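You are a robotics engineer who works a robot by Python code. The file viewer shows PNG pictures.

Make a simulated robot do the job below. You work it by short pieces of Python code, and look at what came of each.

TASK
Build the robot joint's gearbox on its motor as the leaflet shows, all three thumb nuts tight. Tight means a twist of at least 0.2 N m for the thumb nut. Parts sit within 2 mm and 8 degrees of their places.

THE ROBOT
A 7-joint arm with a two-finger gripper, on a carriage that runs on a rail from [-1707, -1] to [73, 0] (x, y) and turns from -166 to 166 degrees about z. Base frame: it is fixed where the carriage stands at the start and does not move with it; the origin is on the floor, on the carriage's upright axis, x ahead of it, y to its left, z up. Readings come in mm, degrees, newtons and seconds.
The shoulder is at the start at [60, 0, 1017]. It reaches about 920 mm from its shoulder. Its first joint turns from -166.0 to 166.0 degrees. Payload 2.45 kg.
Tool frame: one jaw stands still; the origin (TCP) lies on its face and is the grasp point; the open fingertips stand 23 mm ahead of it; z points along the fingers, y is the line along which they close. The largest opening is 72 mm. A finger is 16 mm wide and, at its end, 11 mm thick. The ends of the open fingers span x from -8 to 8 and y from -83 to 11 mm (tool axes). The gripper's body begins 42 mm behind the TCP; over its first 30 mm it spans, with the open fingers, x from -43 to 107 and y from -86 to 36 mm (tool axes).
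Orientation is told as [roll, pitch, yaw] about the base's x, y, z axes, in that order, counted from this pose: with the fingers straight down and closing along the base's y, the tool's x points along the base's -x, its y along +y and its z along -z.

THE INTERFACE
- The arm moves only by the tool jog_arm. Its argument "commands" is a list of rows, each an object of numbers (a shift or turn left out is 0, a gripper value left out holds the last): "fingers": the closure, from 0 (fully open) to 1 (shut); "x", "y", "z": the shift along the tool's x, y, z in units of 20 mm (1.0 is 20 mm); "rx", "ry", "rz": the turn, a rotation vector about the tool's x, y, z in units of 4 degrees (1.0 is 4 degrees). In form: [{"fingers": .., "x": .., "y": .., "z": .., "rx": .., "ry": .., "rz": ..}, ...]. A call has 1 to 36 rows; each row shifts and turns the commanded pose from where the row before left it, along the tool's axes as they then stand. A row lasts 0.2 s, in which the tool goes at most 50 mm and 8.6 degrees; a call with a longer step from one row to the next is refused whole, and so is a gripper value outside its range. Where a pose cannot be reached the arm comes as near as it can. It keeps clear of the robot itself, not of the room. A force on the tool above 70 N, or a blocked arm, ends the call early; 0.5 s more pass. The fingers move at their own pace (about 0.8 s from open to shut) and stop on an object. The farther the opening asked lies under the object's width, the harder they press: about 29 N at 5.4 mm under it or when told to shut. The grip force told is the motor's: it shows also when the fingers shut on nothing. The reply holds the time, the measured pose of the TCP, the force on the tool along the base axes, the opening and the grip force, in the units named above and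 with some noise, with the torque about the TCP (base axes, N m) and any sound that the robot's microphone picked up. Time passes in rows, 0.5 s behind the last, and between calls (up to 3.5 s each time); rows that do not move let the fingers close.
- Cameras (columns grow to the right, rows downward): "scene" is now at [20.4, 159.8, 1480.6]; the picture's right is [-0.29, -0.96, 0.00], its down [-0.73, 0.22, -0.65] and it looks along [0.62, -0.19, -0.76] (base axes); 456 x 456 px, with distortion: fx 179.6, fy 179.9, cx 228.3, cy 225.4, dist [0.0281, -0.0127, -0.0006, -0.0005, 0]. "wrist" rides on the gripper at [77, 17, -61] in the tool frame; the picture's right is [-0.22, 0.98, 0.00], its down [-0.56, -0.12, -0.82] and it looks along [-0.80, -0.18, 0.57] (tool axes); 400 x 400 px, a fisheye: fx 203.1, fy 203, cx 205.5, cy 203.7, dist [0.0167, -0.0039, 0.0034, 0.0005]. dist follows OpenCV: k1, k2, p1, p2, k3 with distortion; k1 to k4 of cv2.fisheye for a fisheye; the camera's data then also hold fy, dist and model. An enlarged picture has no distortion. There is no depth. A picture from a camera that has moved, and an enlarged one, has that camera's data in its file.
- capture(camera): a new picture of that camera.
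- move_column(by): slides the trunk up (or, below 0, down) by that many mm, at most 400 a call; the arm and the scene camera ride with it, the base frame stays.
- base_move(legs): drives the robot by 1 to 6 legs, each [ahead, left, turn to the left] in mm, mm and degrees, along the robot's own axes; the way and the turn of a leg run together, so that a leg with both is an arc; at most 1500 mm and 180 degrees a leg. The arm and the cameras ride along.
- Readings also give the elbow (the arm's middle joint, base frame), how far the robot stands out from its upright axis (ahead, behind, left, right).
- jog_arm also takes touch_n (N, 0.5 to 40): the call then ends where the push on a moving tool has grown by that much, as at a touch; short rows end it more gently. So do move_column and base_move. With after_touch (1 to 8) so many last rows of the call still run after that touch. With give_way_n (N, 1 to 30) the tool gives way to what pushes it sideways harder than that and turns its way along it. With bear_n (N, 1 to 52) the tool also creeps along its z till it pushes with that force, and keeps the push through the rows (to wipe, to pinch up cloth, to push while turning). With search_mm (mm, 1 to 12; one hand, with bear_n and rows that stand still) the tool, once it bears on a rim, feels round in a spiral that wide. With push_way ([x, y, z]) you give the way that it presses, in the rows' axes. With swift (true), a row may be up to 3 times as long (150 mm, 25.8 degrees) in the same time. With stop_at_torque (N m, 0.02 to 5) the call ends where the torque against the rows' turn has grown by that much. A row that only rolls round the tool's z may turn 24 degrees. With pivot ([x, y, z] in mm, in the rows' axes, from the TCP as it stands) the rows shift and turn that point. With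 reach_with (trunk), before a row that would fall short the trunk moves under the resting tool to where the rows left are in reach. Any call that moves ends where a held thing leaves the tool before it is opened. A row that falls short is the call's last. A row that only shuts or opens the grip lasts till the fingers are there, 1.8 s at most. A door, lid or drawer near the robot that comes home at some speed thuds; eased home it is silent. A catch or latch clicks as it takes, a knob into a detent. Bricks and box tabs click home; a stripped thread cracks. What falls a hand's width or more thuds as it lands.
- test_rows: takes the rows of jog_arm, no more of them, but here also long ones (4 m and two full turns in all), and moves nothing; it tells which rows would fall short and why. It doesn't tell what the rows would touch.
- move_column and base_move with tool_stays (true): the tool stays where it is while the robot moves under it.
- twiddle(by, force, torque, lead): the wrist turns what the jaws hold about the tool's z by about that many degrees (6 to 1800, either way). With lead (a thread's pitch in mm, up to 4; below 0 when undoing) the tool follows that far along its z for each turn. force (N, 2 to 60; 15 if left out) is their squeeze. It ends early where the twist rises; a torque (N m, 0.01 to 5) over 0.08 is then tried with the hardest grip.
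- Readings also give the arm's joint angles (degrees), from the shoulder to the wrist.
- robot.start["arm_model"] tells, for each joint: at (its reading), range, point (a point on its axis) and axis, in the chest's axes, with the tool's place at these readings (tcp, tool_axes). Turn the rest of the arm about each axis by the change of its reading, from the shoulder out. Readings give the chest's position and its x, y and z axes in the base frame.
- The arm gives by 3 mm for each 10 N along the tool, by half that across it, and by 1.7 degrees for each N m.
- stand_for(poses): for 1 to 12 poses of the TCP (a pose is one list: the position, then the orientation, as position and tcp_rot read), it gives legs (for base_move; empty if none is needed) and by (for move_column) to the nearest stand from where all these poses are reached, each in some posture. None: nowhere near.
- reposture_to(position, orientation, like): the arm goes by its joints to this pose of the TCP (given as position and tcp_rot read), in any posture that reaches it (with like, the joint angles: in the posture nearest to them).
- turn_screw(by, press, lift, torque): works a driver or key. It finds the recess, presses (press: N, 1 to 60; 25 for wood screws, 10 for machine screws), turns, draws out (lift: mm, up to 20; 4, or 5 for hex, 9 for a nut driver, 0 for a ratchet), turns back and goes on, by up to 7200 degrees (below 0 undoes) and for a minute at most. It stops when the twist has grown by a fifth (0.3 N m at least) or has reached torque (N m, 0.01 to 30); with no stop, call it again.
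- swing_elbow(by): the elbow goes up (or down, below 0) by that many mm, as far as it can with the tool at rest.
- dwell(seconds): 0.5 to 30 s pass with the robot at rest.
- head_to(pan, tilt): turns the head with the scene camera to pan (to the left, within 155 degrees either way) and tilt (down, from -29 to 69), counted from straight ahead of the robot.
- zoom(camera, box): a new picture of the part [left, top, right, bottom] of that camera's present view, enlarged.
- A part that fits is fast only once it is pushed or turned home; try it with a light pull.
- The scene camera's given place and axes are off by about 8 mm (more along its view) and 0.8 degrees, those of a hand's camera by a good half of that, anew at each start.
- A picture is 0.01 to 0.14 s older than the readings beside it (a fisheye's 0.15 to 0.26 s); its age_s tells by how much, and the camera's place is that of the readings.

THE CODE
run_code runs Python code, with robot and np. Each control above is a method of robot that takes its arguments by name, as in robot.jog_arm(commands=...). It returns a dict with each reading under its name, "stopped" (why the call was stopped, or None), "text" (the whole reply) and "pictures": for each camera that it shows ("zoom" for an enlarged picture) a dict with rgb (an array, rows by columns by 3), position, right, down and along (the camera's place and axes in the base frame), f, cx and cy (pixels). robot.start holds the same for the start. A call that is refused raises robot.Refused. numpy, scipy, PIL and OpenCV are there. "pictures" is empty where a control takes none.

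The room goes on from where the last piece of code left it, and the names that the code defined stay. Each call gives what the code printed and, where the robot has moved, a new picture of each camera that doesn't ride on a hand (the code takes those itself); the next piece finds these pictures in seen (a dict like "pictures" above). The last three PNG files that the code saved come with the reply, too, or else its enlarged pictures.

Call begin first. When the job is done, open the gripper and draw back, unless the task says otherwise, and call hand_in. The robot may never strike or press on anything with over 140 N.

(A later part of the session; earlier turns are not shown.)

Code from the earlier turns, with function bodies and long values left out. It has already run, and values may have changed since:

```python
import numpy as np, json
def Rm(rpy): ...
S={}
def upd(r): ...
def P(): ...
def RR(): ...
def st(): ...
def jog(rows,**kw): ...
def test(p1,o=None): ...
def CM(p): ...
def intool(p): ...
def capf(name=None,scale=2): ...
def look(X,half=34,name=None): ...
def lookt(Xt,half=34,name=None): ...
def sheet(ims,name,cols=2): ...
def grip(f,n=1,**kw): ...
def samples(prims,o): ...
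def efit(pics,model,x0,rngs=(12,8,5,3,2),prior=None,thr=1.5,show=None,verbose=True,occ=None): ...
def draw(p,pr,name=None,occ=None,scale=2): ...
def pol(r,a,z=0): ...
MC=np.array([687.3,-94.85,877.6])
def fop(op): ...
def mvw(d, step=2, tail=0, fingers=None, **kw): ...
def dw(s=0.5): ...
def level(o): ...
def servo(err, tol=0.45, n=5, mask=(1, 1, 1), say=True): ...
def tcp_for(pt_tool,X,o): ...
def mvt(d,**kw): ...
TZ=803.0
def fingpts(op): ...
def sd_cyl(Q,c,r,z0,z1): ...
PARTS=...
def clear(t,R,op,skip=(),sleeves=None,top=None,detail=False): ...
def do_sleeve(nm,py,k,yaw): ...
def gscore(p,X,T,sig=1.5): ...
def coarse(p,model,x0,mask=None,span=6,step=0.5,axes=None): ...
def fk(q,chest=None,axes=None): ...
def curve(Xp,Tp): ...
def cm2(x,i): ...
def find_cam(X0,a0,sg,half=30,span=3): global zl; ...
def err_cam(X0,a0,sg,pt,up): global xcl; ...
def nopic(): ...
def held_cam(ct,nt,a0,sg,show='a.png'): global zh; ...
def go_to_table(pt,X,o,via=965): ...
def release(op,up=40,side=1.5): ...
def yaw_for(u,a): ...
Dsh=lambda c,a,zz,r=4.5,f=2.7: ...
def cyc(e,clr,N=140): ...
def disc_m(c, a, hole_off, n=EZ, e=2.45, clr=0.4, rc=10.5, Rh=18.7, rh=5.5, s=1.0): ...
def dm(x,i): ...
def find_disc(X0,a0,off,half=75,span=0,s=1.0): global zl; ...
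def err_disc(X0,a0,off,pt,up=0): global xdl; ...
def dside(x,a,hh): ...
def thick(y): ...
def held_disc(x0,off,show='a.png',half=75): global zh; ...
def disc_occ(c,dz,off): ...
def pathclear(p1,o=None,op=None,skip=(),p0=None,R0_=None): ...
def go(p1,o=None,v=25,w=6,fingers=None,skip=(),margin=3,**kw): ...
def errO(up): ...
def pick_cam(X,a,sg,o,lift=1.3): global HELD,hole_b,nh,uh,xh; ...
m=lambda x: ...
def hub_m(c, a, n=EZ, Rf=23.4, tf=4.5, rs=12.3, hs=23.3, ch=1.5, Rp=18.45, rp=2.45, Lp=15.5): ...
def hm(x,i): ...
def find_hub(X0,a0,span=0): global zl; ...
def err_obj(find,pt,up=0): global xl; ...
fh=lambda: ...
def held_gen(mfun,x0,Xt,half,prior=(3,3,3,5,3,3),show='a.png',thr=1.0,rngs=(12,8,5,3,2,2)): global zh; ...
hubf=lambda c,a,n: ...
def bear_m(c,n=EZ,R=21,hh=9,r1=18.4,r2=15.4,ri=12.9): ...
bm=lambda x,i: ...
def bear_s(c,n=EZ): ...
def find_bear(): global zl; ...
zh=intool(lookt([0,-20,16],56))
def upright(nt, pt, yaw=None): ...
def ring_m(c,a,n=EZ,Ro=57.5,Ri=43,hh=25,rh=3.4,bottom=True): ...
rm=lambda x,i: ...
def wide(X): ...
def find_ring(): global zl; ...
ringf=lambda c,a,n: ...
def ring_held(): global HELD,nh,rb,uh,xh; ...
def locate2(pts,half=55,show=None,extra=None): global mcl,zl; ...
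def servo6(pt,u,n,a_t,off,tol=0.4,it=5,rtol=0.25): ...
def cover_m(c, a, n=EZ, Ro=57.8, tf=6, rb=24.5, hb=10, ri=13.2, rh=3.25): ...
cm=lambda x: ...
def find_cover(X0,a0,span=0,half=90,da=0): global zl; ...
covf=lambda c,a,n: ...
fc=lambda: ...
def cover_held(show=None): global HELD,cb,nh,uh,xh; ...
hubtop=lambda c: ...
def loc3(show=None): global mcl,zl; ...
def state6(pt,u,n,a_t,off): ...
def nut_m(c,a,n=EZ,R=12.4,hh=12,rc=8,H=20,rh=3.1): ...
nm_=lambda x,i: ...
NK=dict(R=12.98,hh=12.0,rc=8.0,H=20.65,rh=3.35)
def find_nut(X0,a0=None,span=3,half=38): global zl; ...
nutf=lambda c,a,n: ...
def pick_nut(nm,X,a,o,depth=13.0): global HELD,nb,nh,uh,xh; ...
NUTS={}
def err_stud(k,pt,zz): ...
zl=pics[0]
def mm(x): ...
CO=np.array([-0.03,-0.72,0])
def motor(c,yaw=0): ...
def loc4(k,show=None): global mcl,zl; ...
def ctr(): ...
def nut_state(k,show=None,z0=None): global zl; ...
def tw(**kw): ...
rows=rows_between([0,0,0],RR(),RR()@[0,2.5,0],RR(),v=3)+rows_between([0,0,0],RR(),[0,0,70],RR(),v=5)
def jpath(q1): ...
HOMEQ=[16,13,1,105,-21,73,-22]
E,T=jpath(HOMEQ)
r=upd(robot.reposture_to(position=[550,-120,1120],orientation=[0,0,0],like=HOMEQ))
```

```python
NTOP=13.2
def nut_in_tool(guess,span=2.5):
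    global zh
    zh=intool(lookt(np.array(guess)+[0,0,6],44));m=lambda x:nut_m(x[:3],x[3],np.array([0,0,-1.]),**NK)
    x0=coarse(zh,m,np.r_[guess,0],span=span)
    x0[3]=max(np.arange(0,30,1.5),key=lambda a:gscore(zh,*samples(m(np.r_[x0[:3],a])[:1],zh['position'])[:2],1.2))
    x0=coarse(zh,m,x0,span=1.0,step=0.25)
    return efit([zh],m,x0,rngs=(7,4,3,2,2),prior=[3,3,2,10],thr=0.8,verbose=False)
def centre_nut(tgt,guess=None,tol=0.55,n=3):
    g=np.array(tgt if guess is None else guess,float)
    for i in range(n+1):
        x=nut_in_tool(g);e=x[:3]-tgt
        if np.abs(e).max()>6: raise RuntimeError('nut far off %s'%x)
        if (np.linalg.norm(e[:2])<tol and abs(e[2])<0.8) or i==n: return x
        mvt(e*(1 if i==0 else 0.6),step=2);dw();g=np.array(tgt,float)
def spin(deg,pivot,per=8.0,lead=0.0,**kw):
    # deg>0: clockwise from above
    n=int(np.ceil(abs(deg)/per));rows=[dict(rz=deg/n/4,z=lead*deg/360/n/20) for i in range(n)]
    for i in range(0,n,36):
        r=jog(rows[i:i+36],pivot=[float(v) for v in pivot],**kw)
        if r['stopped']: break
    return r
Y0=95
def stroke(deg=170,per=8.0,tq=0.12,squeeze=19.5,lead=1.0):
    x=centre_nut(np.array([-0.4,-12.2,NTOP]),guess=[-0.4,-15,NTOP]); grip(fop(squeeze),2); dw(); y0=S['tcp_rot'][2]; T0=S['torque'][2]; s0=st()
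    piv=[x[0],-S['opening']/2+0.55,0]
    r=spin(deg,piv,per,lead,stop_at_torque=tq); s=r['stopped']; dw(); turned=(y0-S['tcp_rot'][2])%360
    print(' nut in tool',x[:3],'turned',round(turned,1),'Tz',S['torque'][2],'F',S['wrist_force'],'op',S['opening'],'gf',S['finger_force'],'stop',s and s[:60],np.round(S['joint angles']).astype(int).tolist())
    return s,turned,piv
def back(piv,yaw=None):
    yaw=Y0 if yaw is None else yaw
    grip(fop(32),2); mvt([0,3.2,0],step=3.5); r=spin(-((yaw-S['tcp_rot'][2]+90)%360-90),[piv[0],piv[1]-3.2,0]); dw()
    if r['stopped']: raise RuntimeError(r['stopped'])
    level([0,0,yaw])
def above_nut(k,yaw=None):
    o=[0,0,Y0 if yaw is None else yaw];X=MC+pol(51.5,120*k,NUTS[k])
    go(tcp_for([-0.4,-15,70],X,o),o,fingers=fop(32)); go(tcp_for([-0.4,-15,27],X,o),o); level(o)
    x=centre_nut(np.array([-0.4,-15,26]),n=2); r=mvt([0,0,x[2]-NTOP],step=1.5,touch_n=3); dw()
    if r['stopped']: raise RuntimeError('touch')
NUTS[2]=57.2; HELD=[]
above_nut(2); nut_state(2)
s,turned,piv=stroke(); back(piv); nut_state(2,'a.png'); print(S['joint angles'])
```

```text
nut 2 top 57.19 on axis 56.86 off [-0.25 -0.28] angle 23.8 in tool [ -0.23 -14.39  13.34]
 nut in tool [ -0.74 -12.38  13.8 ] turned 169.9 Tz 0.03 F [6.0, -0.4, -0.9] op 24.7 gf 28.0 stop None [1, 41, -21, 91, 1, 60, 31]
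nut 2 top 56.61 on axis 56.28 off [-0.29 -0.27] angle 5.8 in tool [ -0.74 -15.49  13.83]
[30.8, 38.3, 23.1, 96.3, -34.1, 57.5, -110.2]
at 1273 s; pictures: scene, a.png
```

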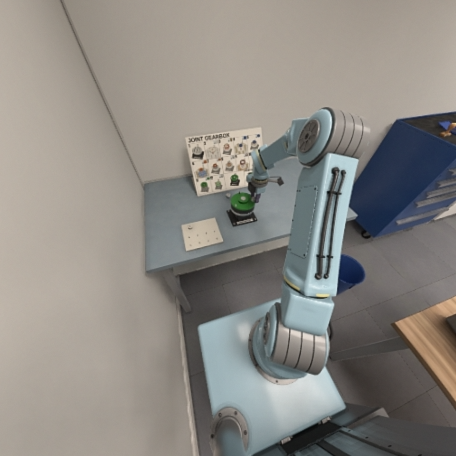

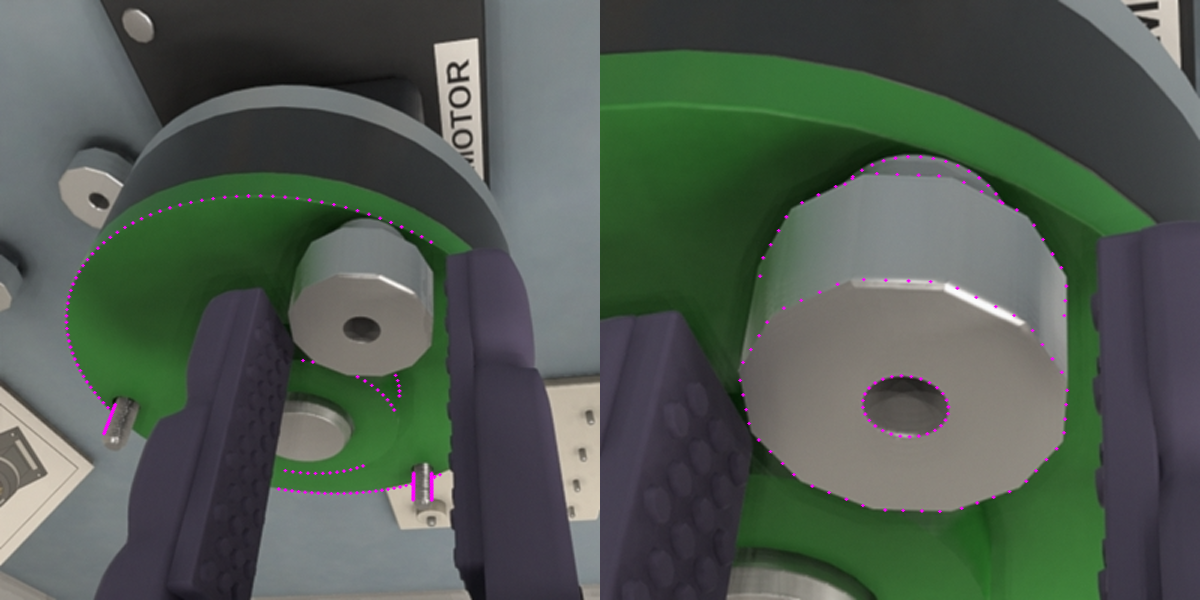

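```python
def stroke(deg=170,per=8.0,tq=0.12,squeeze=19.5,lead=1.0):
    x=centre_nut(np.array([-0.4,-11.9,NTOP]),guess=[-0.4,-15,NTOP]); grip(fop(squeeze),2); dw(); y0=S['tcp_rot'][2]; T0=S['torque'][2]
    piv=[x[0],x[1],0]
    r=spin(deg,piv,per,lead,stop_at_torque=tq); s=r['stopped']; Ts=S['torque'][2]; dw(); turned=(y0-S['tcp_rot'][2]+5)%360-5
    print(' in tool',x[:3],'turned',round(turned,1),'Tz',T0,Ts,S['torque'][2],'F',S['wrist_force'],'op',S['opening'],'stop',s and s[:70],np.round(S['joint angles']).astype(int).tolist(),[l for l in r['text'].split('\n') if 'sound' in l])
    return s,turned,piv
def run_down(k,nmax=9):
    for i in range(nmax):
        s,turned,piv=stroke(per=8.0 if NUTS[k]>55.0 else 2.4)
        if s: return piv
        back(piv); nut_state(k,z0=NUTS[k]-0.5)
        if abs(S['joint angles'][2])>60 or NUTS[k]<52: print('posture or height odd'); return None
piv=run_down(2); nut_state(2,'a.png');
```

```text
in tool [ -1.09 -11.86  13.21] turned 170.3 Tz -0.02 0.05 0.05 F [-0.1, -4.5, 0.2] op 23.5 stop None [1, 41, -21, 90, 1, 61, 31] []
nut 2 top 56.33 on axis 55.96 off [-0.28 -0.33] angle 21.4 in tool [ -0.79 -14.94  13.21]
 in tool [ -0.56 -12.03  13.5 ] turned 170.2 Tz 0.05 0.01 -0.05 F [-0.9, 0.9, 0.8] op 23.7 stop None [1, 41, -21, 91, 1, 61, 31] []
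nut 2 top 55.68 on axis 55.48 off [-0.19 -0.16] angle 23.7 in tool [ -0.33 -14.22  13.67]
 in tool [ -0.   -12.28  13.83] turned 170.1 Tz 0.02 0.04 0.01 F [-3.3, -1.5, 0.6] op 23.7 stop None [1, 41, -21, 90, 1, 61, 31] []
nut 2 top 55.17 on axis 54.97 off [-0.24 -0.14] angle 22.9 in tool [  0.34 -15.07  14.6 ]
 in tool [ -0.27 -12.08  13.48] turned 169.5 Tz 0.02 0.0 -0.02 F [-3.3, 0.9, 0.2] op 23.4 stop None [1, 41, -21, 91, 2, 60, 30] []
nut 2 top 54.53 on axis 54.28 off [-0.22 -0.2 ] angle 24.2 in tool [ -0.46 -14.9   13.41]
 in tool [ -0.1  -12.19  13.39] turned 169.7 Tz -0.01 0.01 0.04 F [0.1, -1.6, 0.4] op 24.1 stop None [1, 41, -21, 91, 2, 60, 31] []
nut 2 top 54.15 on axis 53.87 off [-0.25 -0.22] angle 1.0 in tool [ -0.38 -14.91  13.55]
 in tool [ -0.38 -12.39  12.84] turned 37.5 Tz -0.03 -0.04 -0.01 F [1.1, 0.2, -0.4] op 24.9 stop stopped in row 17: the torque grew by the amount asked; the commanded  [24, 38, 14, 96, -26, 56, -77] []
nut 2 top 54.46 on axis 53.8 off [-0.58 -0.35] angle 23.5 in tool [ -0.37 -11.84  12.75]
at 1396 s; pictures: scene, a.png
```

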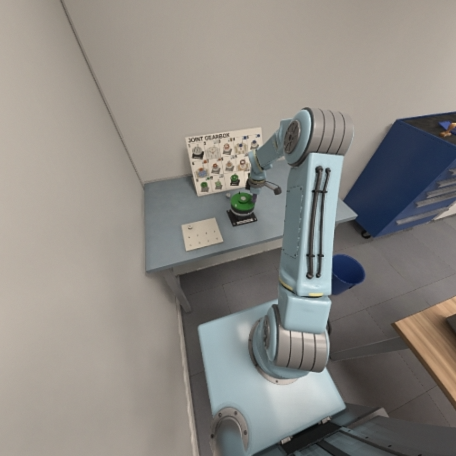

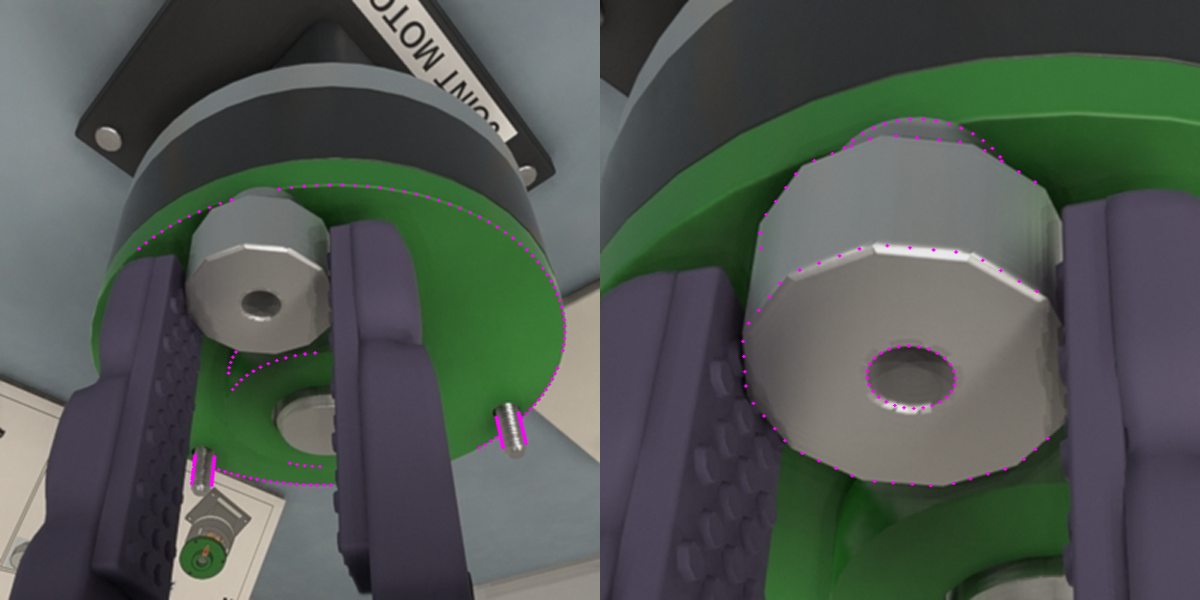

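```python
def twist(piv,n=3):
    T=[];F=[]
    for i in range(n):
        r=dw(); T.append(S['torque']); F.append(r.get('mean force',S['wrist_force']))
    T=np.mean(T,0);F=np.mean(F,0);r_=RR()@np.array(piv)/1000
    return float(T[2]-np.cross(r_,F)[2]),F
def creep(piv,step,nmax,goal):
    y0=S['tcp_rot'][2]
    for i in range(nmax):
        r=spin(step,piv,per=1.0,lead=1.0); T,F=twist(piv,2); snd=[l for l in r['text'].split('\n') if 'sound' in l]
        print('  turned',round((y0-S['tcp_rot'][2]+5)%360-5,1),'T',round(T,3),'F',F,'op',S['opening'],snd)
        if T>goal or snd: break
    return T
grip(1,2); print(twist(piv)); creep(piv,3,8,0.15); nopic()
```

```text
(-0.023124801663440664, array([ 0.39,  0.06, -0.07]))
  turned 2.7 T 0.058 F [0.82 1.05 0.29] op 24.9 []
  turned 6.0 T 0.041 F [0.59 0.47 0.08] op 24.9 []
  turned 8.8 T 0.08 F [-0.01  0.55  0.37] op 24.9 []
  turned 11.8 T 0.055 F [0.81 0.86 0.04] op 24.9 []
  turned 14.8 T 0.086 F [ 0.34  0.15 -0.02] op 24.9 []
  turned 17.9 T 0.072 F [0.24 0.69 0.14] op 24.9 []
  turned 21.1 T 0.027 F [0.56 0.33 0.04] op 24.9 []
  turned 23.7 T 0.057 F [1.02 0.43 0.16] op 24.9 []
at 1413 s; pictures: scene, a.png
```

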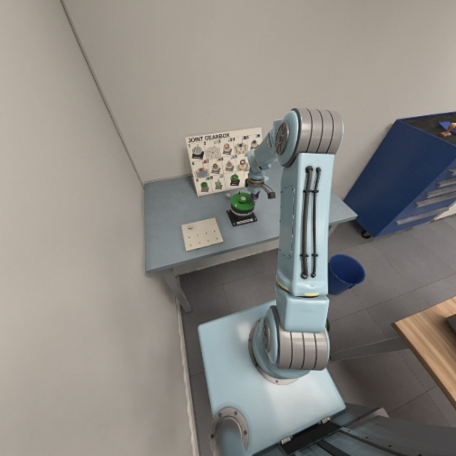

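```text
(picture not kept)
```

```python
creep(piv,6,17,0.27); nut_state(2,'a.png'); print(st())
```

```text
turned 5.9 T 0.091 F [ 0.53  0.54 -0.11] op 24.9 []
  turned 12.0 T 0.099 F [1.35 0.05 0.2 ] op 24.9 []
  turned 18.1 T 0.075 F [1.25 0.07 0.35] op 24.9 []
  turned 24.0 T 0.083 F [0.55 0.16 0.07] op 24.9 []
  turned 30.4 T 0.09 F [0.02 0.22 0.11] op 24.9 []
  turned 36.2 T 0.026 F [ 0.71 -0.81  0.33] op 24.4 []
  turned 42.1 T -0.011 F [-0.22 -2.67  0.05] op 23.5 []
  turned 48.1 T 0.102 F [-0.42 -3.07  0.24] op 23.3 []
  turned 54.2 T 0.087 F [ 0.52 -3.02  0.3 ] op 23.3 []
  turned 59.8 T 0.116 F [-0.28 -3.29  0.12] op 23.3 []
  turned 66.0 T 0.13 F [-1.12 -2.75  0.12] op 23.3 []
  turned 72.2 T 0.147 F [-1.11 -3.96  0.04] op 23.3 []
  turned 78.0 T 0.102 F [-0.35 -3.75  0.44] op 23.3 []
  turned 84.2 T 0.119 F [ 1.21 -1.7   0.56] op 23.3 []
  turned 90.0 T 0.095 F [-0.34 -3.21  0.1 ] op 23.3 []
  turned 96.0 T 0.143 F [-1.81 -1.68  0.21] op 23.6 []
  turned 101.9 T 0.14 F [ 0.07 -0.81 -0.01] op 23.6 []
nut 2 top 53.42 on axis 53.52 off [-0.08 -0.1 ] angle 18.1 in tool [ -0.56 -11.28  12.97]
t=1453.9 p=[673.3, -134.8, 945.6] r=[-0.1, 0.2, -68.3] F=[0.6, -0.9, -0.2] T=[-0.03, 0.1, 0.15] op=23.6 gf=24.9 stop=None
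at 1454 s; pictures: scene, a.png
```

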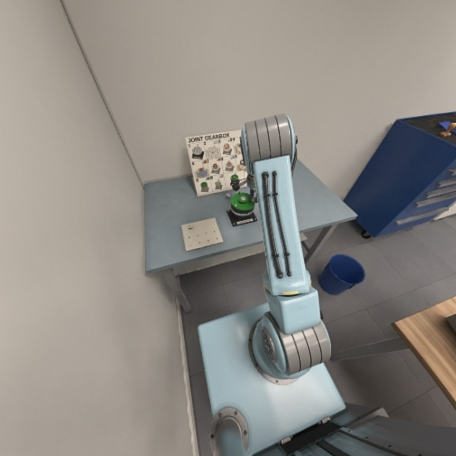

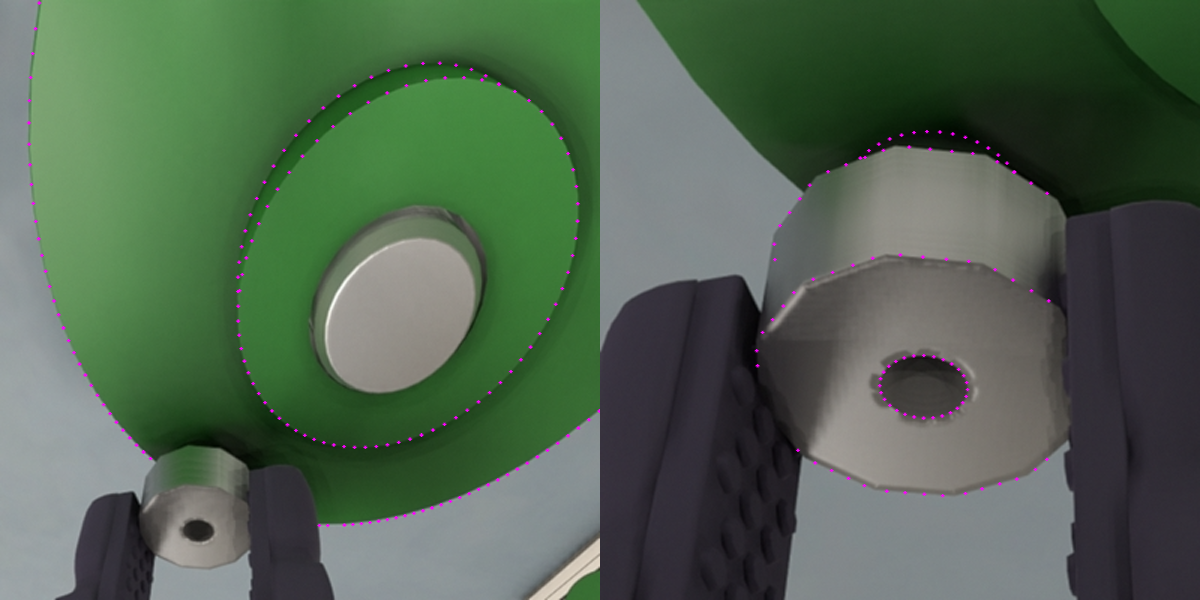

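```python
def regrip(piv,k):
    x=nut_in_tool([piv[0],piv[1],NTOP]); wa=S['tcp_rot'][2]-x[3]
    yaw=80+(wa+7-80)%30
    back(piv,yaw); x=centre_nut(np.array([-0.4,-11.7,NTOP]),guess=[-0.4,-15,NTOP]); grip(1,2); dw()
    piv=[x[0],x[1],0]; print('regrip',x,S['opening'],twist(piv)); return piv
piv=regrip(piv,2); creep(piv,8,20,0.29); nut_state(2,'a.png'); print(st())
```

```text
regrip [ -0.47 -12.28  13.23  15.91] 25.0 (0.006237583075536403, array([-2.78, -1.  , -0.2 ]))
  turned 8.2 T 0.061 F [-0.62 -1.66  0.15] op 24.1 []
  turned 16.1 T -0.064 F [-0.51 -1.65 -0.07] op 23.7 []
  turned 24.0 T 0.136 F [-0.46 -2.08 -0.01] op 23.1 []
  turned 32.0 T 0.171 F [0.54 0.12 0.03] op 23.1 []
  turned 39.6 T 0.165 F [ 0.61  0.1  -0.16] op 23.1 []
  turned 47.9 T 0.153 F [ 0.38 -0.19  0.3 ] op 23.1 []
  turned 56.0 T 0.129 F [ 0.58 -2.5   0.16] op 23.8 []
  turned 63.6 T 0.158 F [0.98 0.19 0.35] op 23.7 []
  turned 71.8 T 0.164 F [ 0.52 -1.08  0.42] op 24.2 []
  turned 79.7 T 0.148 F [ 0.94 -2.79  0.46] op 24.9 []
  turned 88.1 T 0.077 F [ 0.59 -2.86  0.46] op 24.9 []
  turned 96.0 T -0.055 F [-0.07 -4.21 -0.22] op 24.2 []
  turned 103.9 T 0.169 F [ 0.28 -3.6  -0.04] op 23.1 []
  turned 112.0 T 0.202 F [ 0.18 -2.87 -0.11] op 23.5 []
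  turned 119.9 T 0.16 F [-0.14 -2.1   0.08] op 24.2 []
  turned 127.8 T 0.149 F [-1.19 -3.5   0.37] op 25.0 []
  turned 135.8 T 0.077 F [-0.54 -4.04  0.48] op 25.0 []
  turned 144.2 T -0.006 F [-2.95 -2.65  0.27] op 24.5 []
  turned 152.2 T -0.021 F [-2.88 -2.42  0.4 ] op 23.4 []
  turned 159.9 T 0.178 F [-3.29 -3.04 -0.02] op 23.4 []
nut 2 top 53.3 on axis 53.46 off [-0.17 -0.18] angle 3.7 in tool [ -0.69 -11.33  13.29]
t=1525.2 p=[672.7, -133.2, 945.5] r=[-0.4, -0.5, -67.6] F=[-3.4, -4.3, 0.3] T=[-0.06, -0.03, 0.19] op=23.4 gf=28.7 stop=None
at 1525 s; pictures: scene, a.png
```

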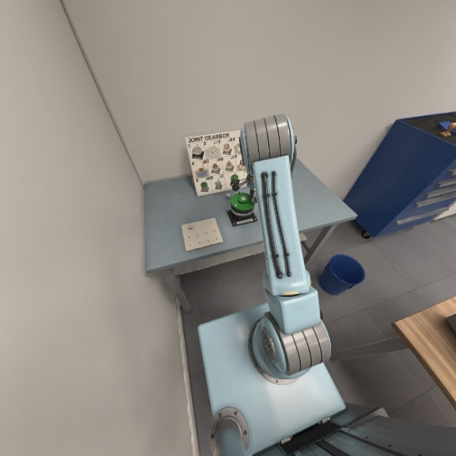

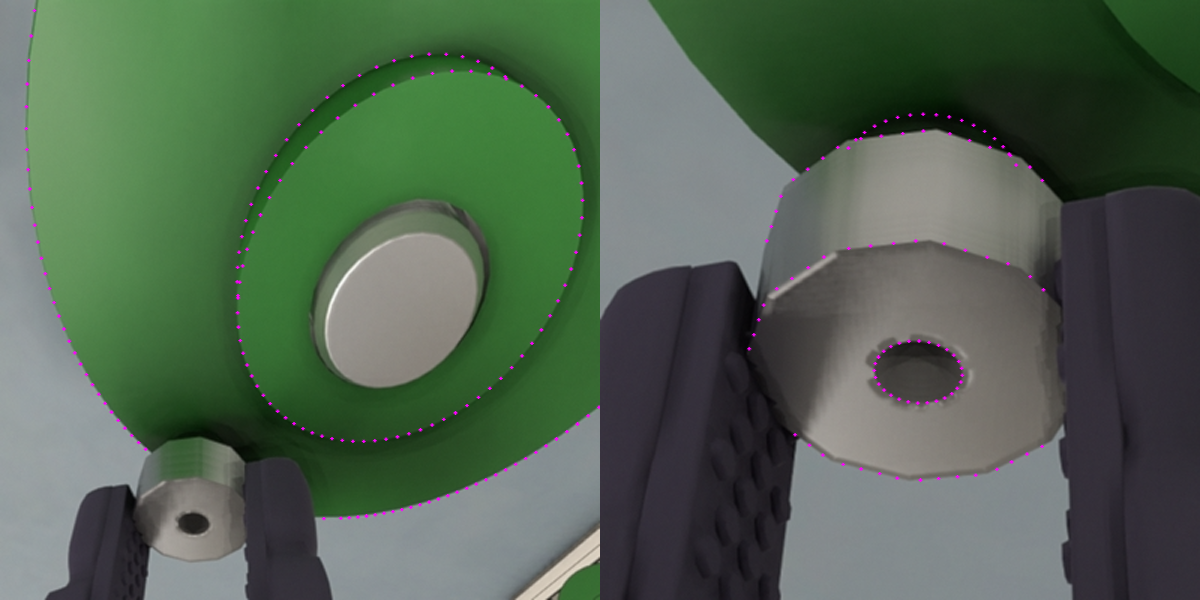

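```python
def nutclear(k,yaw,ztop,op,y):
    R=Rm([0,0,yaw]);t=tcp_for([-0.4,y,ztop],MC+pol(51.5,120*k,53.4),R);Q=t+fingpts(op)@R.T
    return round(float(min(sd_cyl(Q,MC+CO,25,0,MC[2]+43.8).min(),sd_cyl(Q,MC,58,0,MC[2]+32.6).min())),1)
for zt in(2.5,5,8): print(zt,[(y,nutclear(2,y,zt,31,-14.5),nutclear(2,y,zt,24,-11.6)) for y in(125,116,105,90,60,30,15,5,-5)])
nopic()
```

```text
2.5 [(125, -3.6, -0.2), (116, -1.2, 1.3), (105, 3.1, 3.1), (90, 3.1, 3.1), (60, 3.1, 3.1), (30, 3.1, 3.1), (15, 3.1, 3.1), (5, -0.2, 1.5), (-5, -2.8, -0.5)]
5 [(125, -2.2, -0.2), (116, -1.2, 1.3), (105, 3.2, 4.5), (90, 5.6, 5.6), (60, 5.6, 5.6), (30, 5.6, 5.6), (15, 3.8, 4.7), (5, -0.2, 1.5), (-5, -1.5, -0.5)]
8 [(125, -2.2, 1.3), (116, -0.2, 2.1), (105, 3.6, 4.8), (90, 8.6, 8.6), (60, 8.6, 8.6), (30, 8.6, 8.6), (15, 4.1, 4.9), (5, 0.8, 2.2), (-5, -1.5, 1.0)]
at 1525 s; pictures: a.png
```

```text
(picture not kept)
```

```python
back(piv,71)
x=centre_nut(np.array([-0.4,-15,NTOP])); r=mvt([0,0,x[2]-3.5],step=1.5,touch_n=3); dw(); print(r['stopped'])
x=centre_nut(np.array([-0.4,-11.6,3.5]),guess=[-0.4,-15,3.5]); grip(1,2); dw(); piv=[x[0],x[1],0]; print(x,st(),twist(piv))
def turn_log(piv,step,n,goal,per=None):
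    for i in range(n):
        r=spin(step,piv,per=per or step,lead=1.0); Tm=S['torque'][2]-np.cross(RR()@np.array(piv)/1000,S['wrist_force'])[2]; T,F=twist(piv,2); x=nut_in_tool([piv[0],piv[1],ZT],span=1.5)
        print('  yaw',S['tcp_rot'][2],'T at end',round(Tm,3),'rest',round(T,3),'F',F,'op',S['opening'],'gf',S['finger_force'],'nut angle in hand',round(x[3]%30,1),[l for l in r['text'].split('\n') if 'sound' in l])
        if T>goal: break
ZT=3.5; turn_log(piv,4,8,0.28); draw(zh,nut_m(x[:3],x[3],np.array([0,0,-1.]),**NK),'a.png',scale=1.5);
```

```text
None
[ -0.58 -11.71   3.27  22.55] t=1540.3 p=[651.3, -135.9, 935.5] r=[-0.1, -0.3, 71.2] F=[2.2, -1.2, 0.3] T=[0.0, -0.02, 0.02] op=23.1 gf=29.2 stop=None (0.024615653186564175, array([ 2.43, -0.81,  0.66]))
  yaw 67.4 T at end 0.467 rest 0.214 F [ 0.72 -1.03  0.49] op 23.1 gf 29.1 nut angle in hand 24.6 []
  yaw 63.6 T at end 0.472 rest 0.248 F [ 0.46 -0.47 -0.02] op 23.1 gf 29.4 nut angle in hand 25.0 []
  yaw 59.5 T at end 0.324 rest 0.206 F [1.11 1.77 0.12] op 23.1 gf 28.5 nut angle in hand 25.2 []
  yaw 55.4 T at end 0.422 rest 0.21 F [-0.11  0.61  0.18] op 23.1 gf 29.1 nut angle in hand 25.2 []
  yaw 51.2 T at end 0.454 rest 0.189 F [-0.04 -0.4  -0.02] op 23.6 gf 28.7 nut angle in hand 26.8 []
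  yaw 47.4 T at end 0.243 rest 0.145 F [0.55 1.17 0.06] op 24.0 gf 29.1 nut angle in hand 0.0 []
  yaw 43.5 T at end 0.309 rest 0.174 F [ 0.07  1.27 -1.27] op 24.3 gf 28.9 nut angle in hand 3.4 []
  yaw 39.5 T at end 0.296 rest 0.143 F [-0.5   1.49  0.12] op 24.3 gf 29.0 nut angle in hand 7.2 []
at 1555 s; pictures: scene, a.png
```

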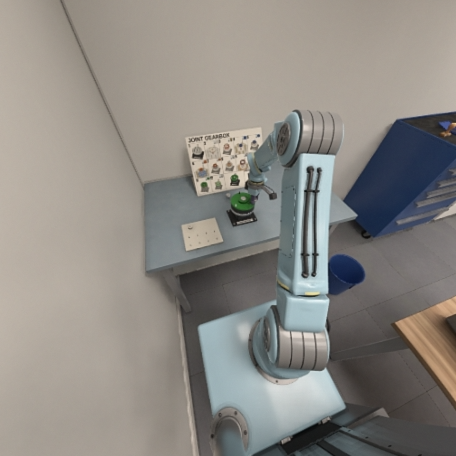

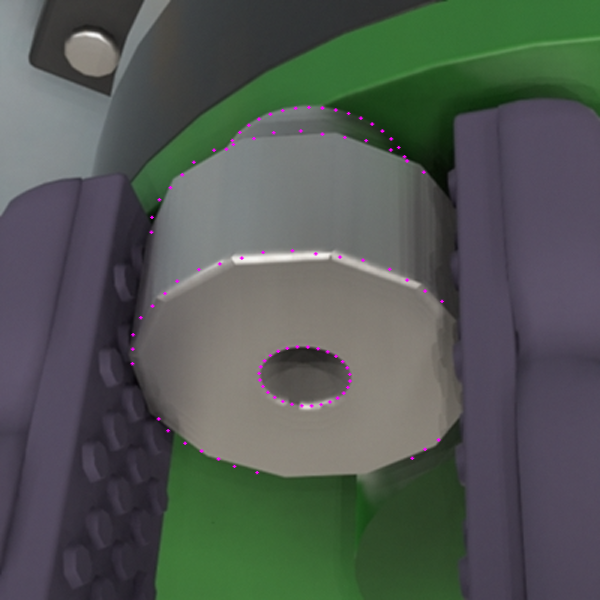

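```python
import inspect
st()
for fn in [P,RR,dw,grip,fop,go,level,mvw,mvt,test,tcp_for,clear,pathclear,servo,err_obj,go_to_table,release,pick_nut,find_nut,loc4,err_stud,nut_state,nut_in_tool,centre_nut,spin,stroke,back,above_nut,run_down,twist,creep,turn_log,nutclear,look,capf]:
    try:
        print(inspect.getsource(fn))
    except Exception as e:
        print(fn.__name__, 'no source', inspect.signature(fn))
print(PARTS); print(NUTS, piv, ZT, HELD if not len(HELD) else len(HELD))
```

```text
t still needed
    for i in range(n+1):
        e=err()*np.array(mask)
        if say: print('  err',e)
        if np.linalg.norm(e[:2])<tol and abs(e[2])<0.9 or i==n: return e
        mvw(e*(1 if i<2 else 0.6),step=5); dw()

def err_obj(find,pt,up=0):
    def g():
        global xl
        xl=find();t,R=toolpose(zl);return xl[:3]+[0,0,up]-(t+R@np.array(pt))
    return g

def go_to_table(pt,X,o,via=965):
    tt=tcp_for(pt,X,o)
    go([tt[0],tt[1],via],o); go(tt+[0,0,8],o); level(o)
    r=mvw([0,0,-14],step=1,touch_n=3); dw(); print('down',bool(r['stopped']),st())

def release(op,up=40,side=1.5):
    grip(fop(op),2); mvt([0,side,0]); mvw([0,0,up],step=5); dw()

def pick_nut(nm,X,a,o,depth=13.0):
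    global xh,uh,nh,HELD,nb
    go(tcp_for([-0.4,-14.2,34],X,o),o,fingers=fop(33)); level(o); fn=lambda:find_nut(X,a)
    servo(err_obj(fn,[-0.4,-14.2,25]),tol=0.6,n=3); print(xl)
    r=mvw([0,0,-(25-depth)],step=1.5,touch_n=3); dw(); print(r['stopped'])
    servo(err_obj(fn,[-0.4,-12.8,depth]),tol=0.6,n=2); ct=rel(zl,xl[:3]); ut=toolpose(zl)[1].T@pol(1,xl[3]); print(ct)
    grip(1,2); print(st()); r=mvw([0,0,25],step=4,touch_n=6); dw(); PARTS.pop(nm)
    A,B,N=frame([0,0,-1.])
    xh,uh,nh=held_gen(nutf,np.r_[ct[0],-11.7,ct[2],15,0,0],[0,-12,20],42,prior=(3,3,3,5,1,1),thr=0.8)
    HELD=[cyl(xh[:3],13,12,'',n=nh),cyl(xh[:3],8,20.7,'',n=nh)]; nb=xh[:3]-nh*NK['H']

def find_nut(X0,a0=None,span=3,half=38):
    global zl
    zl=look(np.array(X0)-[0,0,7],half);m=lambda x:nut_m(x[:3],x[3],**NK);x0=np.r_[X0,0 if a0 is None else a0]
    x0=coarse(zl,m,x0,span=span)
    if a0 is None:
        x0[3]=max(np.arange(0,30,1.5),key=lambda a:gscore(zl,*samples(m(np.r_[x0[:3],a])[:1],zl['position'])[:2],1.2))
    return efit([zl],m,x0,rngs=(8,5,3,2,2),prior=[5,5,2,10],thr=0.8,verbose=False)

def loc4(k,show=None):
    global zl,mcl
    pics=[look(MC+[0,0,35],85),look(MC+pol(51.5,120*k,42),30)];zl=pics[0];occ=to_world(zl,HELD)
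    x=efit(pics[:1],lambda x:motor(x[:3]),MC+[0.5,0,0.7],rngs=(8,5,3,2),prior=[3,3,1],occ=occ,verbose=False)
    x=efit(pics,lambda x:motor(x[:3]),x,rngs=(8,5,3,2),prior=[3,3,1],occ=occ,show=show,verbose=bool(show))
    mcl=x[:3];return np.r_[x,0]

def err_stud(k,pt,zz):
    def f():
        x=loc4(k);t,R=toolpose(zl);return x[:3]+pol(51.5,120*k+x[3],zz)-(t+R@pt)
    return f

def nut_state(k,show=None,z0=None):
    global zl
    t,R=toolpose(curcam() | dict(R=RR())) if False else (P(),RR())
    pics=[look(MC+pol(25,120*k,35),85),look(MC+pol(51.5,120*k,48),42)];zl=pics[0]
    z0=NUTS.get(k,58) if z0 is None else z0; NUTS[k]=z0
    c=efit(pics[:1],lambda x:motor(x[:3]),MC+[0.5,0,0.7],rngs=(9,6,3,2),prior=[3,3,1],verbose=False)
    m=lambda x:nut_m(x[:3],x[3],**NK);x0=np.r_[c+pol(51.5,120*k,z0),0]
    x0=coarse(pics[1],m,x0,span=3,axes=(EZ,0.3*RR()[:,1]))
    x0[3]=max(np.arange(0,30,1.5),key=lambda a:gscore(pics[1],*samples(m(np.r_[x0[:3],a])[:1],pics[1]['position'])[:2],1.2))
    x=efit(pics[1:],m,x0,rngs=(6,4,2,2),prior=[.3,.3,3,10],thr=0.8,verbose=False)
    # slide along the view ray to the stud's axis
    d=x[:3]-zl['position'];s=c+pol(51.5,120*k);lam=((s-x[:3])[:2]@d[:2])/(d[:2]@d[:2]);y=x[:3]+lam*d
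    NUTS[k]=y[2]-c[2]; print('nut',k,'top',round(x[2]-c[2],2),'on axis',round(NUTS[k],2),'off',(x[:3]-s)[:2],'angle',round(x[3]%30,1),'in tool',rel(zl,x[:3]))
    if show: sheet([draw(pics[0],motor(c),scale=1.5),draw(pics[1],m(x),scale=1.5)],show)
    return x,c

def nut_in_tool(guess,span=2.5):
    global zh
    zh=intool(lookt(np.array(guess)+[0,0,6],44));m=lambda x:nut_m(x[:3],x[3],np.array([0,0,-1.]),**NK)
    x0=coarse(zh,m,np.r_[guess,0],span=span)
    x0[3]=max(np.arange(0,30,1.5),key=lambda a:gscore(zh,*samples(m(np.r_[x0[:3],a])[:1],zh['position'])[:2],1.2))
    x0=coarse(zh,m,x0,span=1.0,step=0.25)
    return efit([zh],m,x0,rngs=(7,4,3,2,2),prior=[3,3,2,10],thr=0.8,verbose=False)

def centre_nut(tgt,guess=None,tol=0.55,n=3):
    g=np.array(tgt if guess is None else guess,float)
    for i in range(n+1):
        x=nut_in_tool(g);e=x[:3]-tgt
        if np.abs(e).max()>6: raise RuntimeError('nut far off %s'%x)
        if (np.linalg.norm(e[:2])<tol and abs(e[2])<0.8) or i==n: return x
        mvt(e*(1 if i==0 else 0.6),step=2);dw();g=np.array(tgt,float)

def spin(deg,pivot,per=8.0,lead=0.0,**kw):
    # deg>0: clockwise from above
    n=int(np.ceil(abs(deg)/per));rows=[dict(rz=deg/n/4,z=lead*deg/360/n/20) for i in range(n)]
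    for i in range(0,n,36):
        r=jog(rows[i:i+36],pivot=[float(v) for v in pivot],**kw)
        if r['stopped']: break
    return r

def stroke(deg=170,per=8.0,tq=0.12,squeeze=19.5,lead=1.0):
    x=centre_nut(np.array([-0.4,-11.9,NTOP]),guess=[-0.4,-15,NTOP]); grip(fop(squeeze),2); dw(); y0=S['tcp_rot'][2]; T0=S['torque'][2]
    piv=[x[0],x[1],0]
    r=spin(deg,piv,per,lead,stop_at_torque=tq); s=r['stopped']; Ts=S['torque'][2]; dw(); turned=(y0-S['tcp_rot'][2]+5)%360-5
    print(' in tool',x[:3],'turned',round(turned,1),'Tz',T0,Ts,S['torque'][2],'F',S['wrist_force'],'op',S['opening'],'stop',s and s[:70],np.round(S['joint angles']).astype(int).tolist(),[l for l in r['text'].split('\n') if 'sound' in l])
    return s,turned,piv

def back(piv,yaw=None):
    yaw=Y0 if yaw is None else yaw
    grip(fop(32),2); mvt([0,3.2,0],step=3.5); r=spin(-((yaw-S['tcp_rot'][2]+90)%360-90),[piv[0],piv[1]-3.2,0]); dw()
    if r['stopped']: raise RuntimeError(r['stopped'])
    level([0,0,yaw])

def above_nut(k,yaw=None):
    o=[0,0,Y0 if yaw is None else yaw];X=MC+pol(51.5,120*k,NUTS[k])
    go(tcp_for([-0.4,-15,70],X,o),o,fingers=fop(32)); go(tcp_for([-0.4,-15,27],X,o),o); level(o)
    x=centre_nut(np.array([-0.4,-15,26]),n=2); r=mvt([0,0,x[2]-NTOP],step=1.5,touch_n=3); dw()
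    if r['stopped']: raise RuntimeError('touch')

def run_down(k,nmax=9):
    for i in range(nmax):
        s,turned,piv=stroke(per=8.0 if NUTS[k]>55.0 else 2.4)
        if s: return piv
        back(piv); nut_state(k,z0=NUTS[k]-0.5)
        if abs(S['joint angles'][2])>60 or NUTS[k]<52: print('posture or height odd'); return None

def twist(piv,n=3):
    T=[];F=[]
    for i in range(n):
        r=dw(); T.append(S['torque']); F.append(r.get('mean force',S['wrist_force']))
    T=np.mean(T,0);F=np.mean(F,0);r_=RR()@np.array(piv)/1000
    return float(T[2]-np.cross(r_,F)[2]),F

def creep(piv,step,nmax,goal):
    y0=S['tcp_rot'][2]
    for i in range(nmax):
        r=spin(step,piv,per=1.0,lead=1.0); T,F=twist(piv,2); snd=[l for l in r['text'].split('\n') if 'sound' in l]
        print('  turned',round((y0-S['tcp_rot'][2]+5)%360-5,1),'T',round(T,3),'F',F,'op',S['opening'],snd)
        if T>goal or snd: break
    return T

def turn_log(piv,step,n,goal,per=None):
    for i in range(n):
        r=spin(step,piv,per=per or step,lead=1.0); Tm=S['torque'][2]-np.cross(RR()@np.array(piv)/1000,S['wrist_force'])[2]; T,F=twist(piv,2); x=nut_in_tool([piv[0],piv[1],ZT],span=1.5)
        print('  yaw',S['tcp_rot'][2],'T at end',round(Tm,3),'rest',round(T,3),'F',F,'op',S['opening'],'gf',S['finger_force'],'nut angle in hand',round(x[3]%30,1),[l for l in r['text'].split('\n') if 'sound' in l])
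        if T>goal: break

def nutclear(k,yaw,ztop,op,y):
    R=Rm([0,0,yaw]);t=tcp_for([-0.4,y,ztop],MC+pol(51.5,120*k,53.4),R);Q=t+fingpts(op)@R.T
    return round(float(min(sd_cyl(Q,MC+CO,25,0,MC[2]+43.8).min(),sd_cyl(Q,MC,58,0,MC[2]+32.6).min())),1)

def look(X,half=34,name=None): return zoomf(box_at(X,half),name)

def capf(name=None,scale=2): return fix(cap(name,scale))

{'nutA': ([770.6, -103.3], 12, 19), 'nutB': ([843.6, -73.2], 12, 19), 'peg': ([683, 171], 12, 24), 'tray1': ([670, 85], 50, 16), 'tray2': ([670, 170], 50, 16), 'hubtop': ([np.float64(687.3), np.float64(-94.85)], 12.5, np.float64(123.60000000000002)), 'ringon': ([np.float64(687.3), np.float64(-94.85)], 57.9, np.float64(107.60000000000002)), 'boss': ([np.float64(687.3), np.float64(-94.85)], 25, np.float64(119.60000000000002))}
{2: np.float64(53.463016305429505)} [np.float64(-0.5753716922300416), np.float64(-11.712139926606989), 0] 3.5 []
at 1555 s; pictures: none, as the robot has not moved
```

```python
print(st())
capf('w.png')
```

```text
t=1554.7 p=[654.0, -129.7, 937.2] r=[0.2, -0.3, 39.5] F=[-0.2, 1.7, 0.7] T=[0.02, 0.07, 0.13] op=24.3 gf=29.0 stop=None
at 1555 s; pictures: w.png
```

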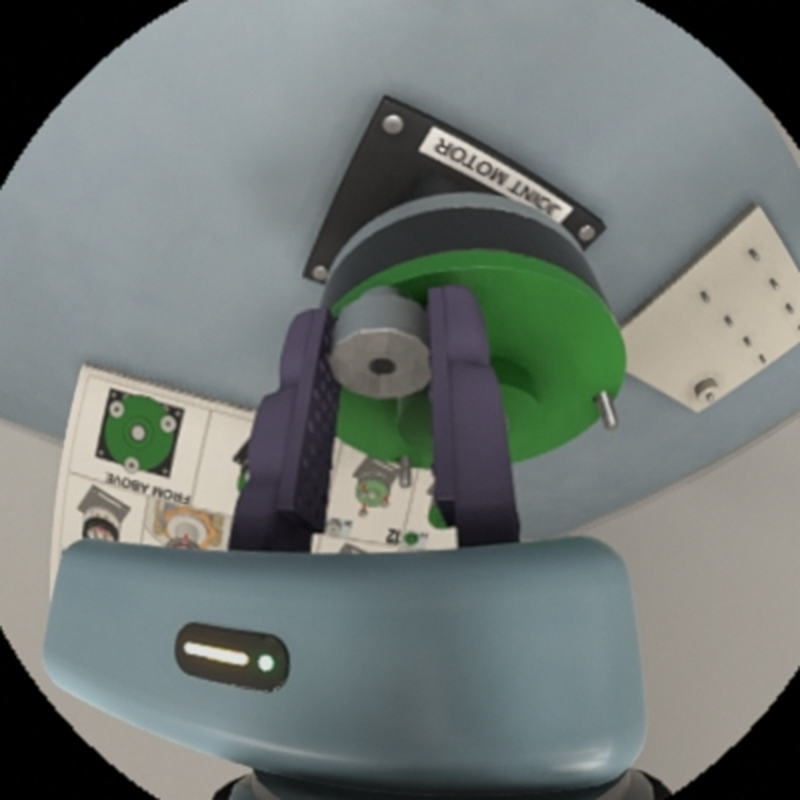

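```python
grip(fop(32),2); mvt([0,3.2,0],step=3.5); dw(); print(st())
print(twist(piv,4))
r=mvw([0,0,30],step=3,touch_n=4); dw(); print(st())
x,c=nut_state(2,show='a.png')
PARTS['nut2']=(list((MC+pol(51.5,240))[:2]),13,MC[2]+54-TZ)
print(S['joint angles'])
for o in ([0,0,90],[0,0,60],[0,0,45],[0,0,-90],[0,0,0]):
    X=np.array([843.6,-73.2,824]); t=tcp_for([-0.4,-14.2,13],X,o)
    print(o,t,clear(t,Rm(o),33,skip=('nutB',)),np.hypot(t[0]-131,t[1]))
```

```text
t=1557.2 p=[651.9, -128.1, 935.7] r=[0.2, -0.3, 39.1] F=[0.1, 0.0, 0.6] T=[0.02, -0.01, 0.0] op=31.6 gf=0.0 stop=None
(-0.002277382796233641, array([-0.03,  0.  , -0.14]))
t=1562.1 p=[652.6, -128.5, 966.2] r=[0.2, -0.3, 39.1] F=[0.1, -0.6, 0.3] T=[-0.02, -0.01, 0.0] op=31.6 gf=0.0 stop=None
nut 2 top 53.91 on axis 53.42 off [-0.36 -0.17] angle 16.3 in tool [ -0.4  -15.27  33.58]
[20.2, 35.6, 9.5, 95.0, -22.4, 58.4, -62.9]
[0, 0, 90] [829.4 -73.6 837. ] {'f': (30.1, 'leaflet'), 'b': (23.9, 'leaflet')} 702.2674134544476
[0, 0, 60] [831.1  -66.45 837.  ] {'f': (29.9, 'leaflet'), 'b': (14.5, 'ringon')} 703.2485697745291
[0, 0, 45] [833.28 -63.44 837.  ] {'f': (32.5, 'leaflet'), 'b': (-12.2, 'ringon')} 705.1360129035007
[0, 0, -90] [857.8 -72.8 837. ] {'f': (33.1, 'leaflet'), 'b': (25.6, 'ringon')} 730.436910348868
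[0, 0, 0] [843.2 -59.  837. ] {'f': (48.6, 'leaflet'), 'b': (-4.2, 'ringon')} 714.6396574498228
at 1562 s; pictures: scene, a.png
```

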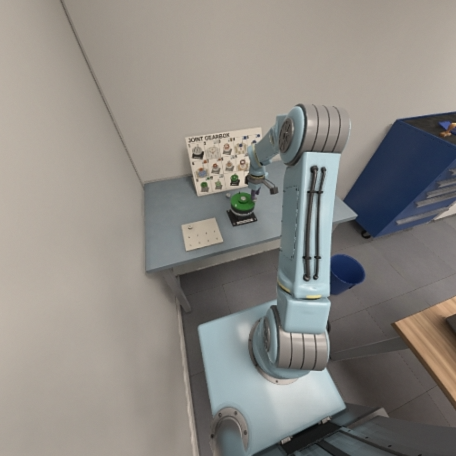

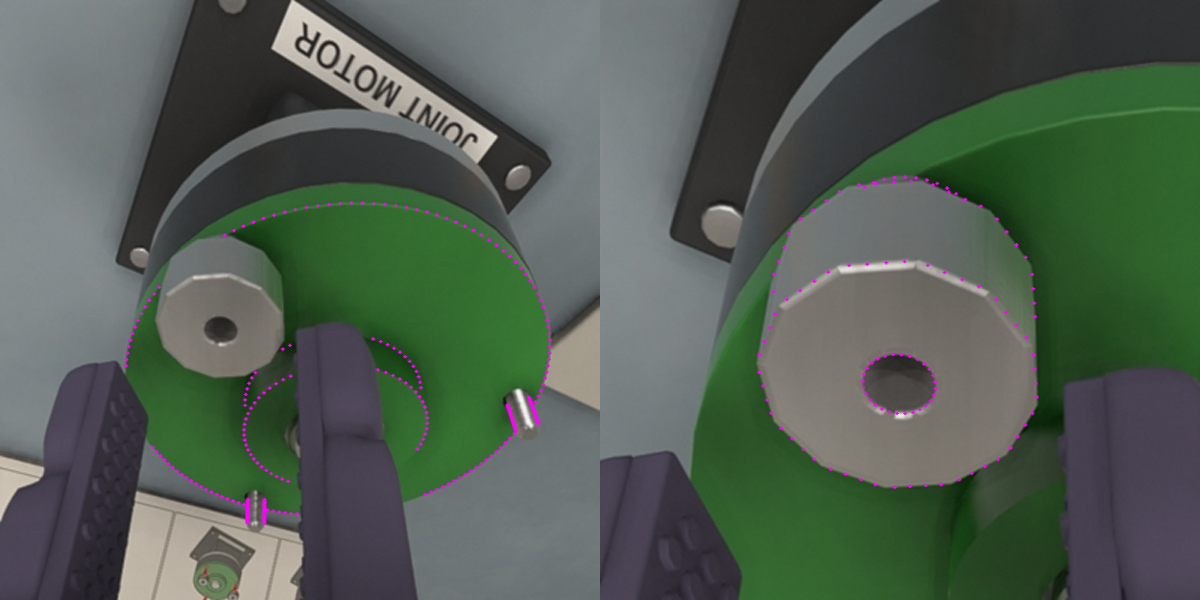

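```python
go([660,-128,1030],[0,0,60]); print(st(),S['joint angles'])
o=[0,0,90]
for z in (1000,900,837):
    print(z,test([829.4,-73.6,z],o)[:400])
print(S.keys())
```

```text
t=1563.9 p=[660.4, -128.3, 1031.0] r=[-0.1, 0.1, 59.8] F=[-0.1, 0.3, 0.9] T=[0.0, 0.01, 0.0] op=31.6 gf=0.0 stop=None [23.1, 32.5, 14.6, 88.7, -28.5, 70.5, -85.4]
1000 every row is in reach
900 every row is in reach
837 every row is in reach
dict_keys(['stopped', 'text', 't', 'position', 'tcp_rot', 'wrist_force', 'torque', 'opening', 'finger_force', 'joint angles', 'elbow', 'trunk travel left (down, up)', 'robot x, y, heading', 'stands out', 'chest position', 'chest axes', 'head pan, tilt', 'arm_model', "joints allow a turn about the tool's z of", 'mean force', 'stopped in row 15', 'stopped in row 23', 'out of reach, approached as far as the arm can', 'stopped in row 20', 'stopped in row 9', 'stopped in row 12', 'stopped in row 13', 'stopped in row 7', 'stopped in row 5', 'the tool went since the first touch', 'stopped in row 19', 'stopped in row 4', 'stopped in row 21', 'stopped in row 26', 'stopped in row 10', 'stopped in row 14', 'fingers rolled', 'strokes', 'stopped in row 17'])
at 1564 s; pictures: scene
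```

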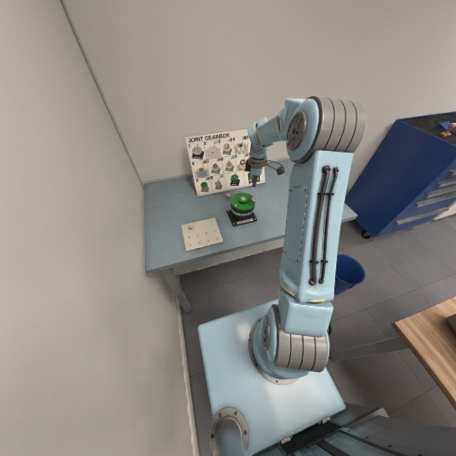

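```python
o=[0,0,90]
go([825,-73.6,1025],o); print(st(),S['joint angles'])
go([827,-73.6,930],o); dw(); print(st(),S['joint angles'])
capf('w.png')
```

```text
t=1566.2 p=[824.4, -73.0, 1023.6] r=[-0.1, -0.3, 90.0] F=[0.4, 0.2, -0.3] T=[0.03, -0.01, -0.05] op=31.6 gf=0.0 stop=None [9.8, 61.1, 15.0, 32.3, -46.3, 105.8, -125.5]
t=1571.4 p=[825.8, -73.8, 930.0] r=[0.0, 0.1, 90.1] F=[-0.1, -0.2, 0.8] T=[-0.01, 0.06, -0.01] op=31.6 gf=0.1 stop=None [11.5, 63.8, 16.8, 43.7, -41.7, 88.3, -115.4]
at 1571 s; pictures: scene, w.png
```

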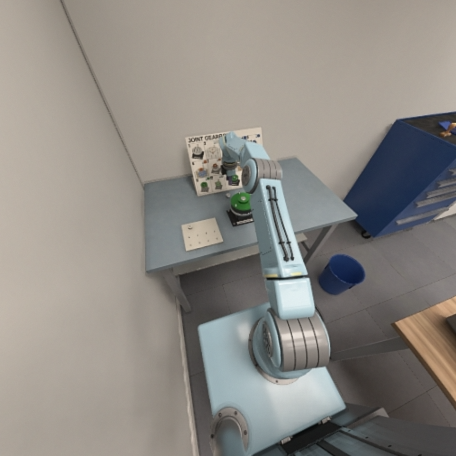

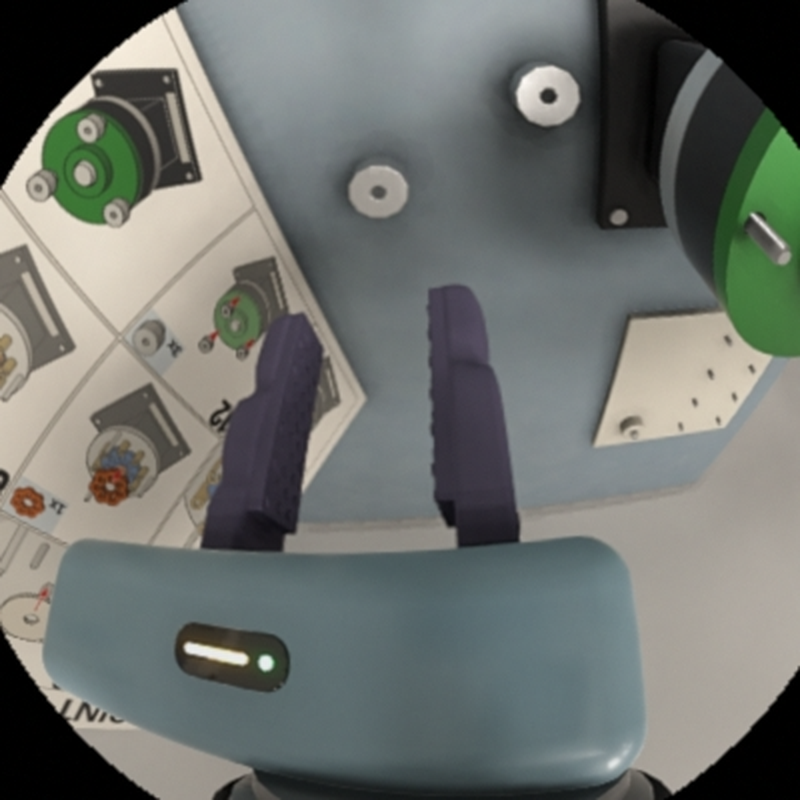

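```python
print(NK)
ims=[]
XB=find_nut(np.array([843.6,-73.2,823.7]),span=5); ims.append(draw(zl,nut_m(XB[:3],XB[3],**NK),scale=1.5)); print(XB)
XA=find_nut(np.array([770.6,-103.3,823.7]),span=5); ims.append(draw(zl,nut_m(XA[:3],XA[3],**NK),scale=1.5)); print(XA)
sheet(ims,'a.png')
```

```text
{'R': 12.98, 'hh': 12.0, 'rc': 8.0, 'H': 20.65, 'rh': 3.35}
[845.79 -71.42 824.34   0.07]
[ 771.35 -103.5   824.7    18.66]
at 1571 s; pictures: a.png
```

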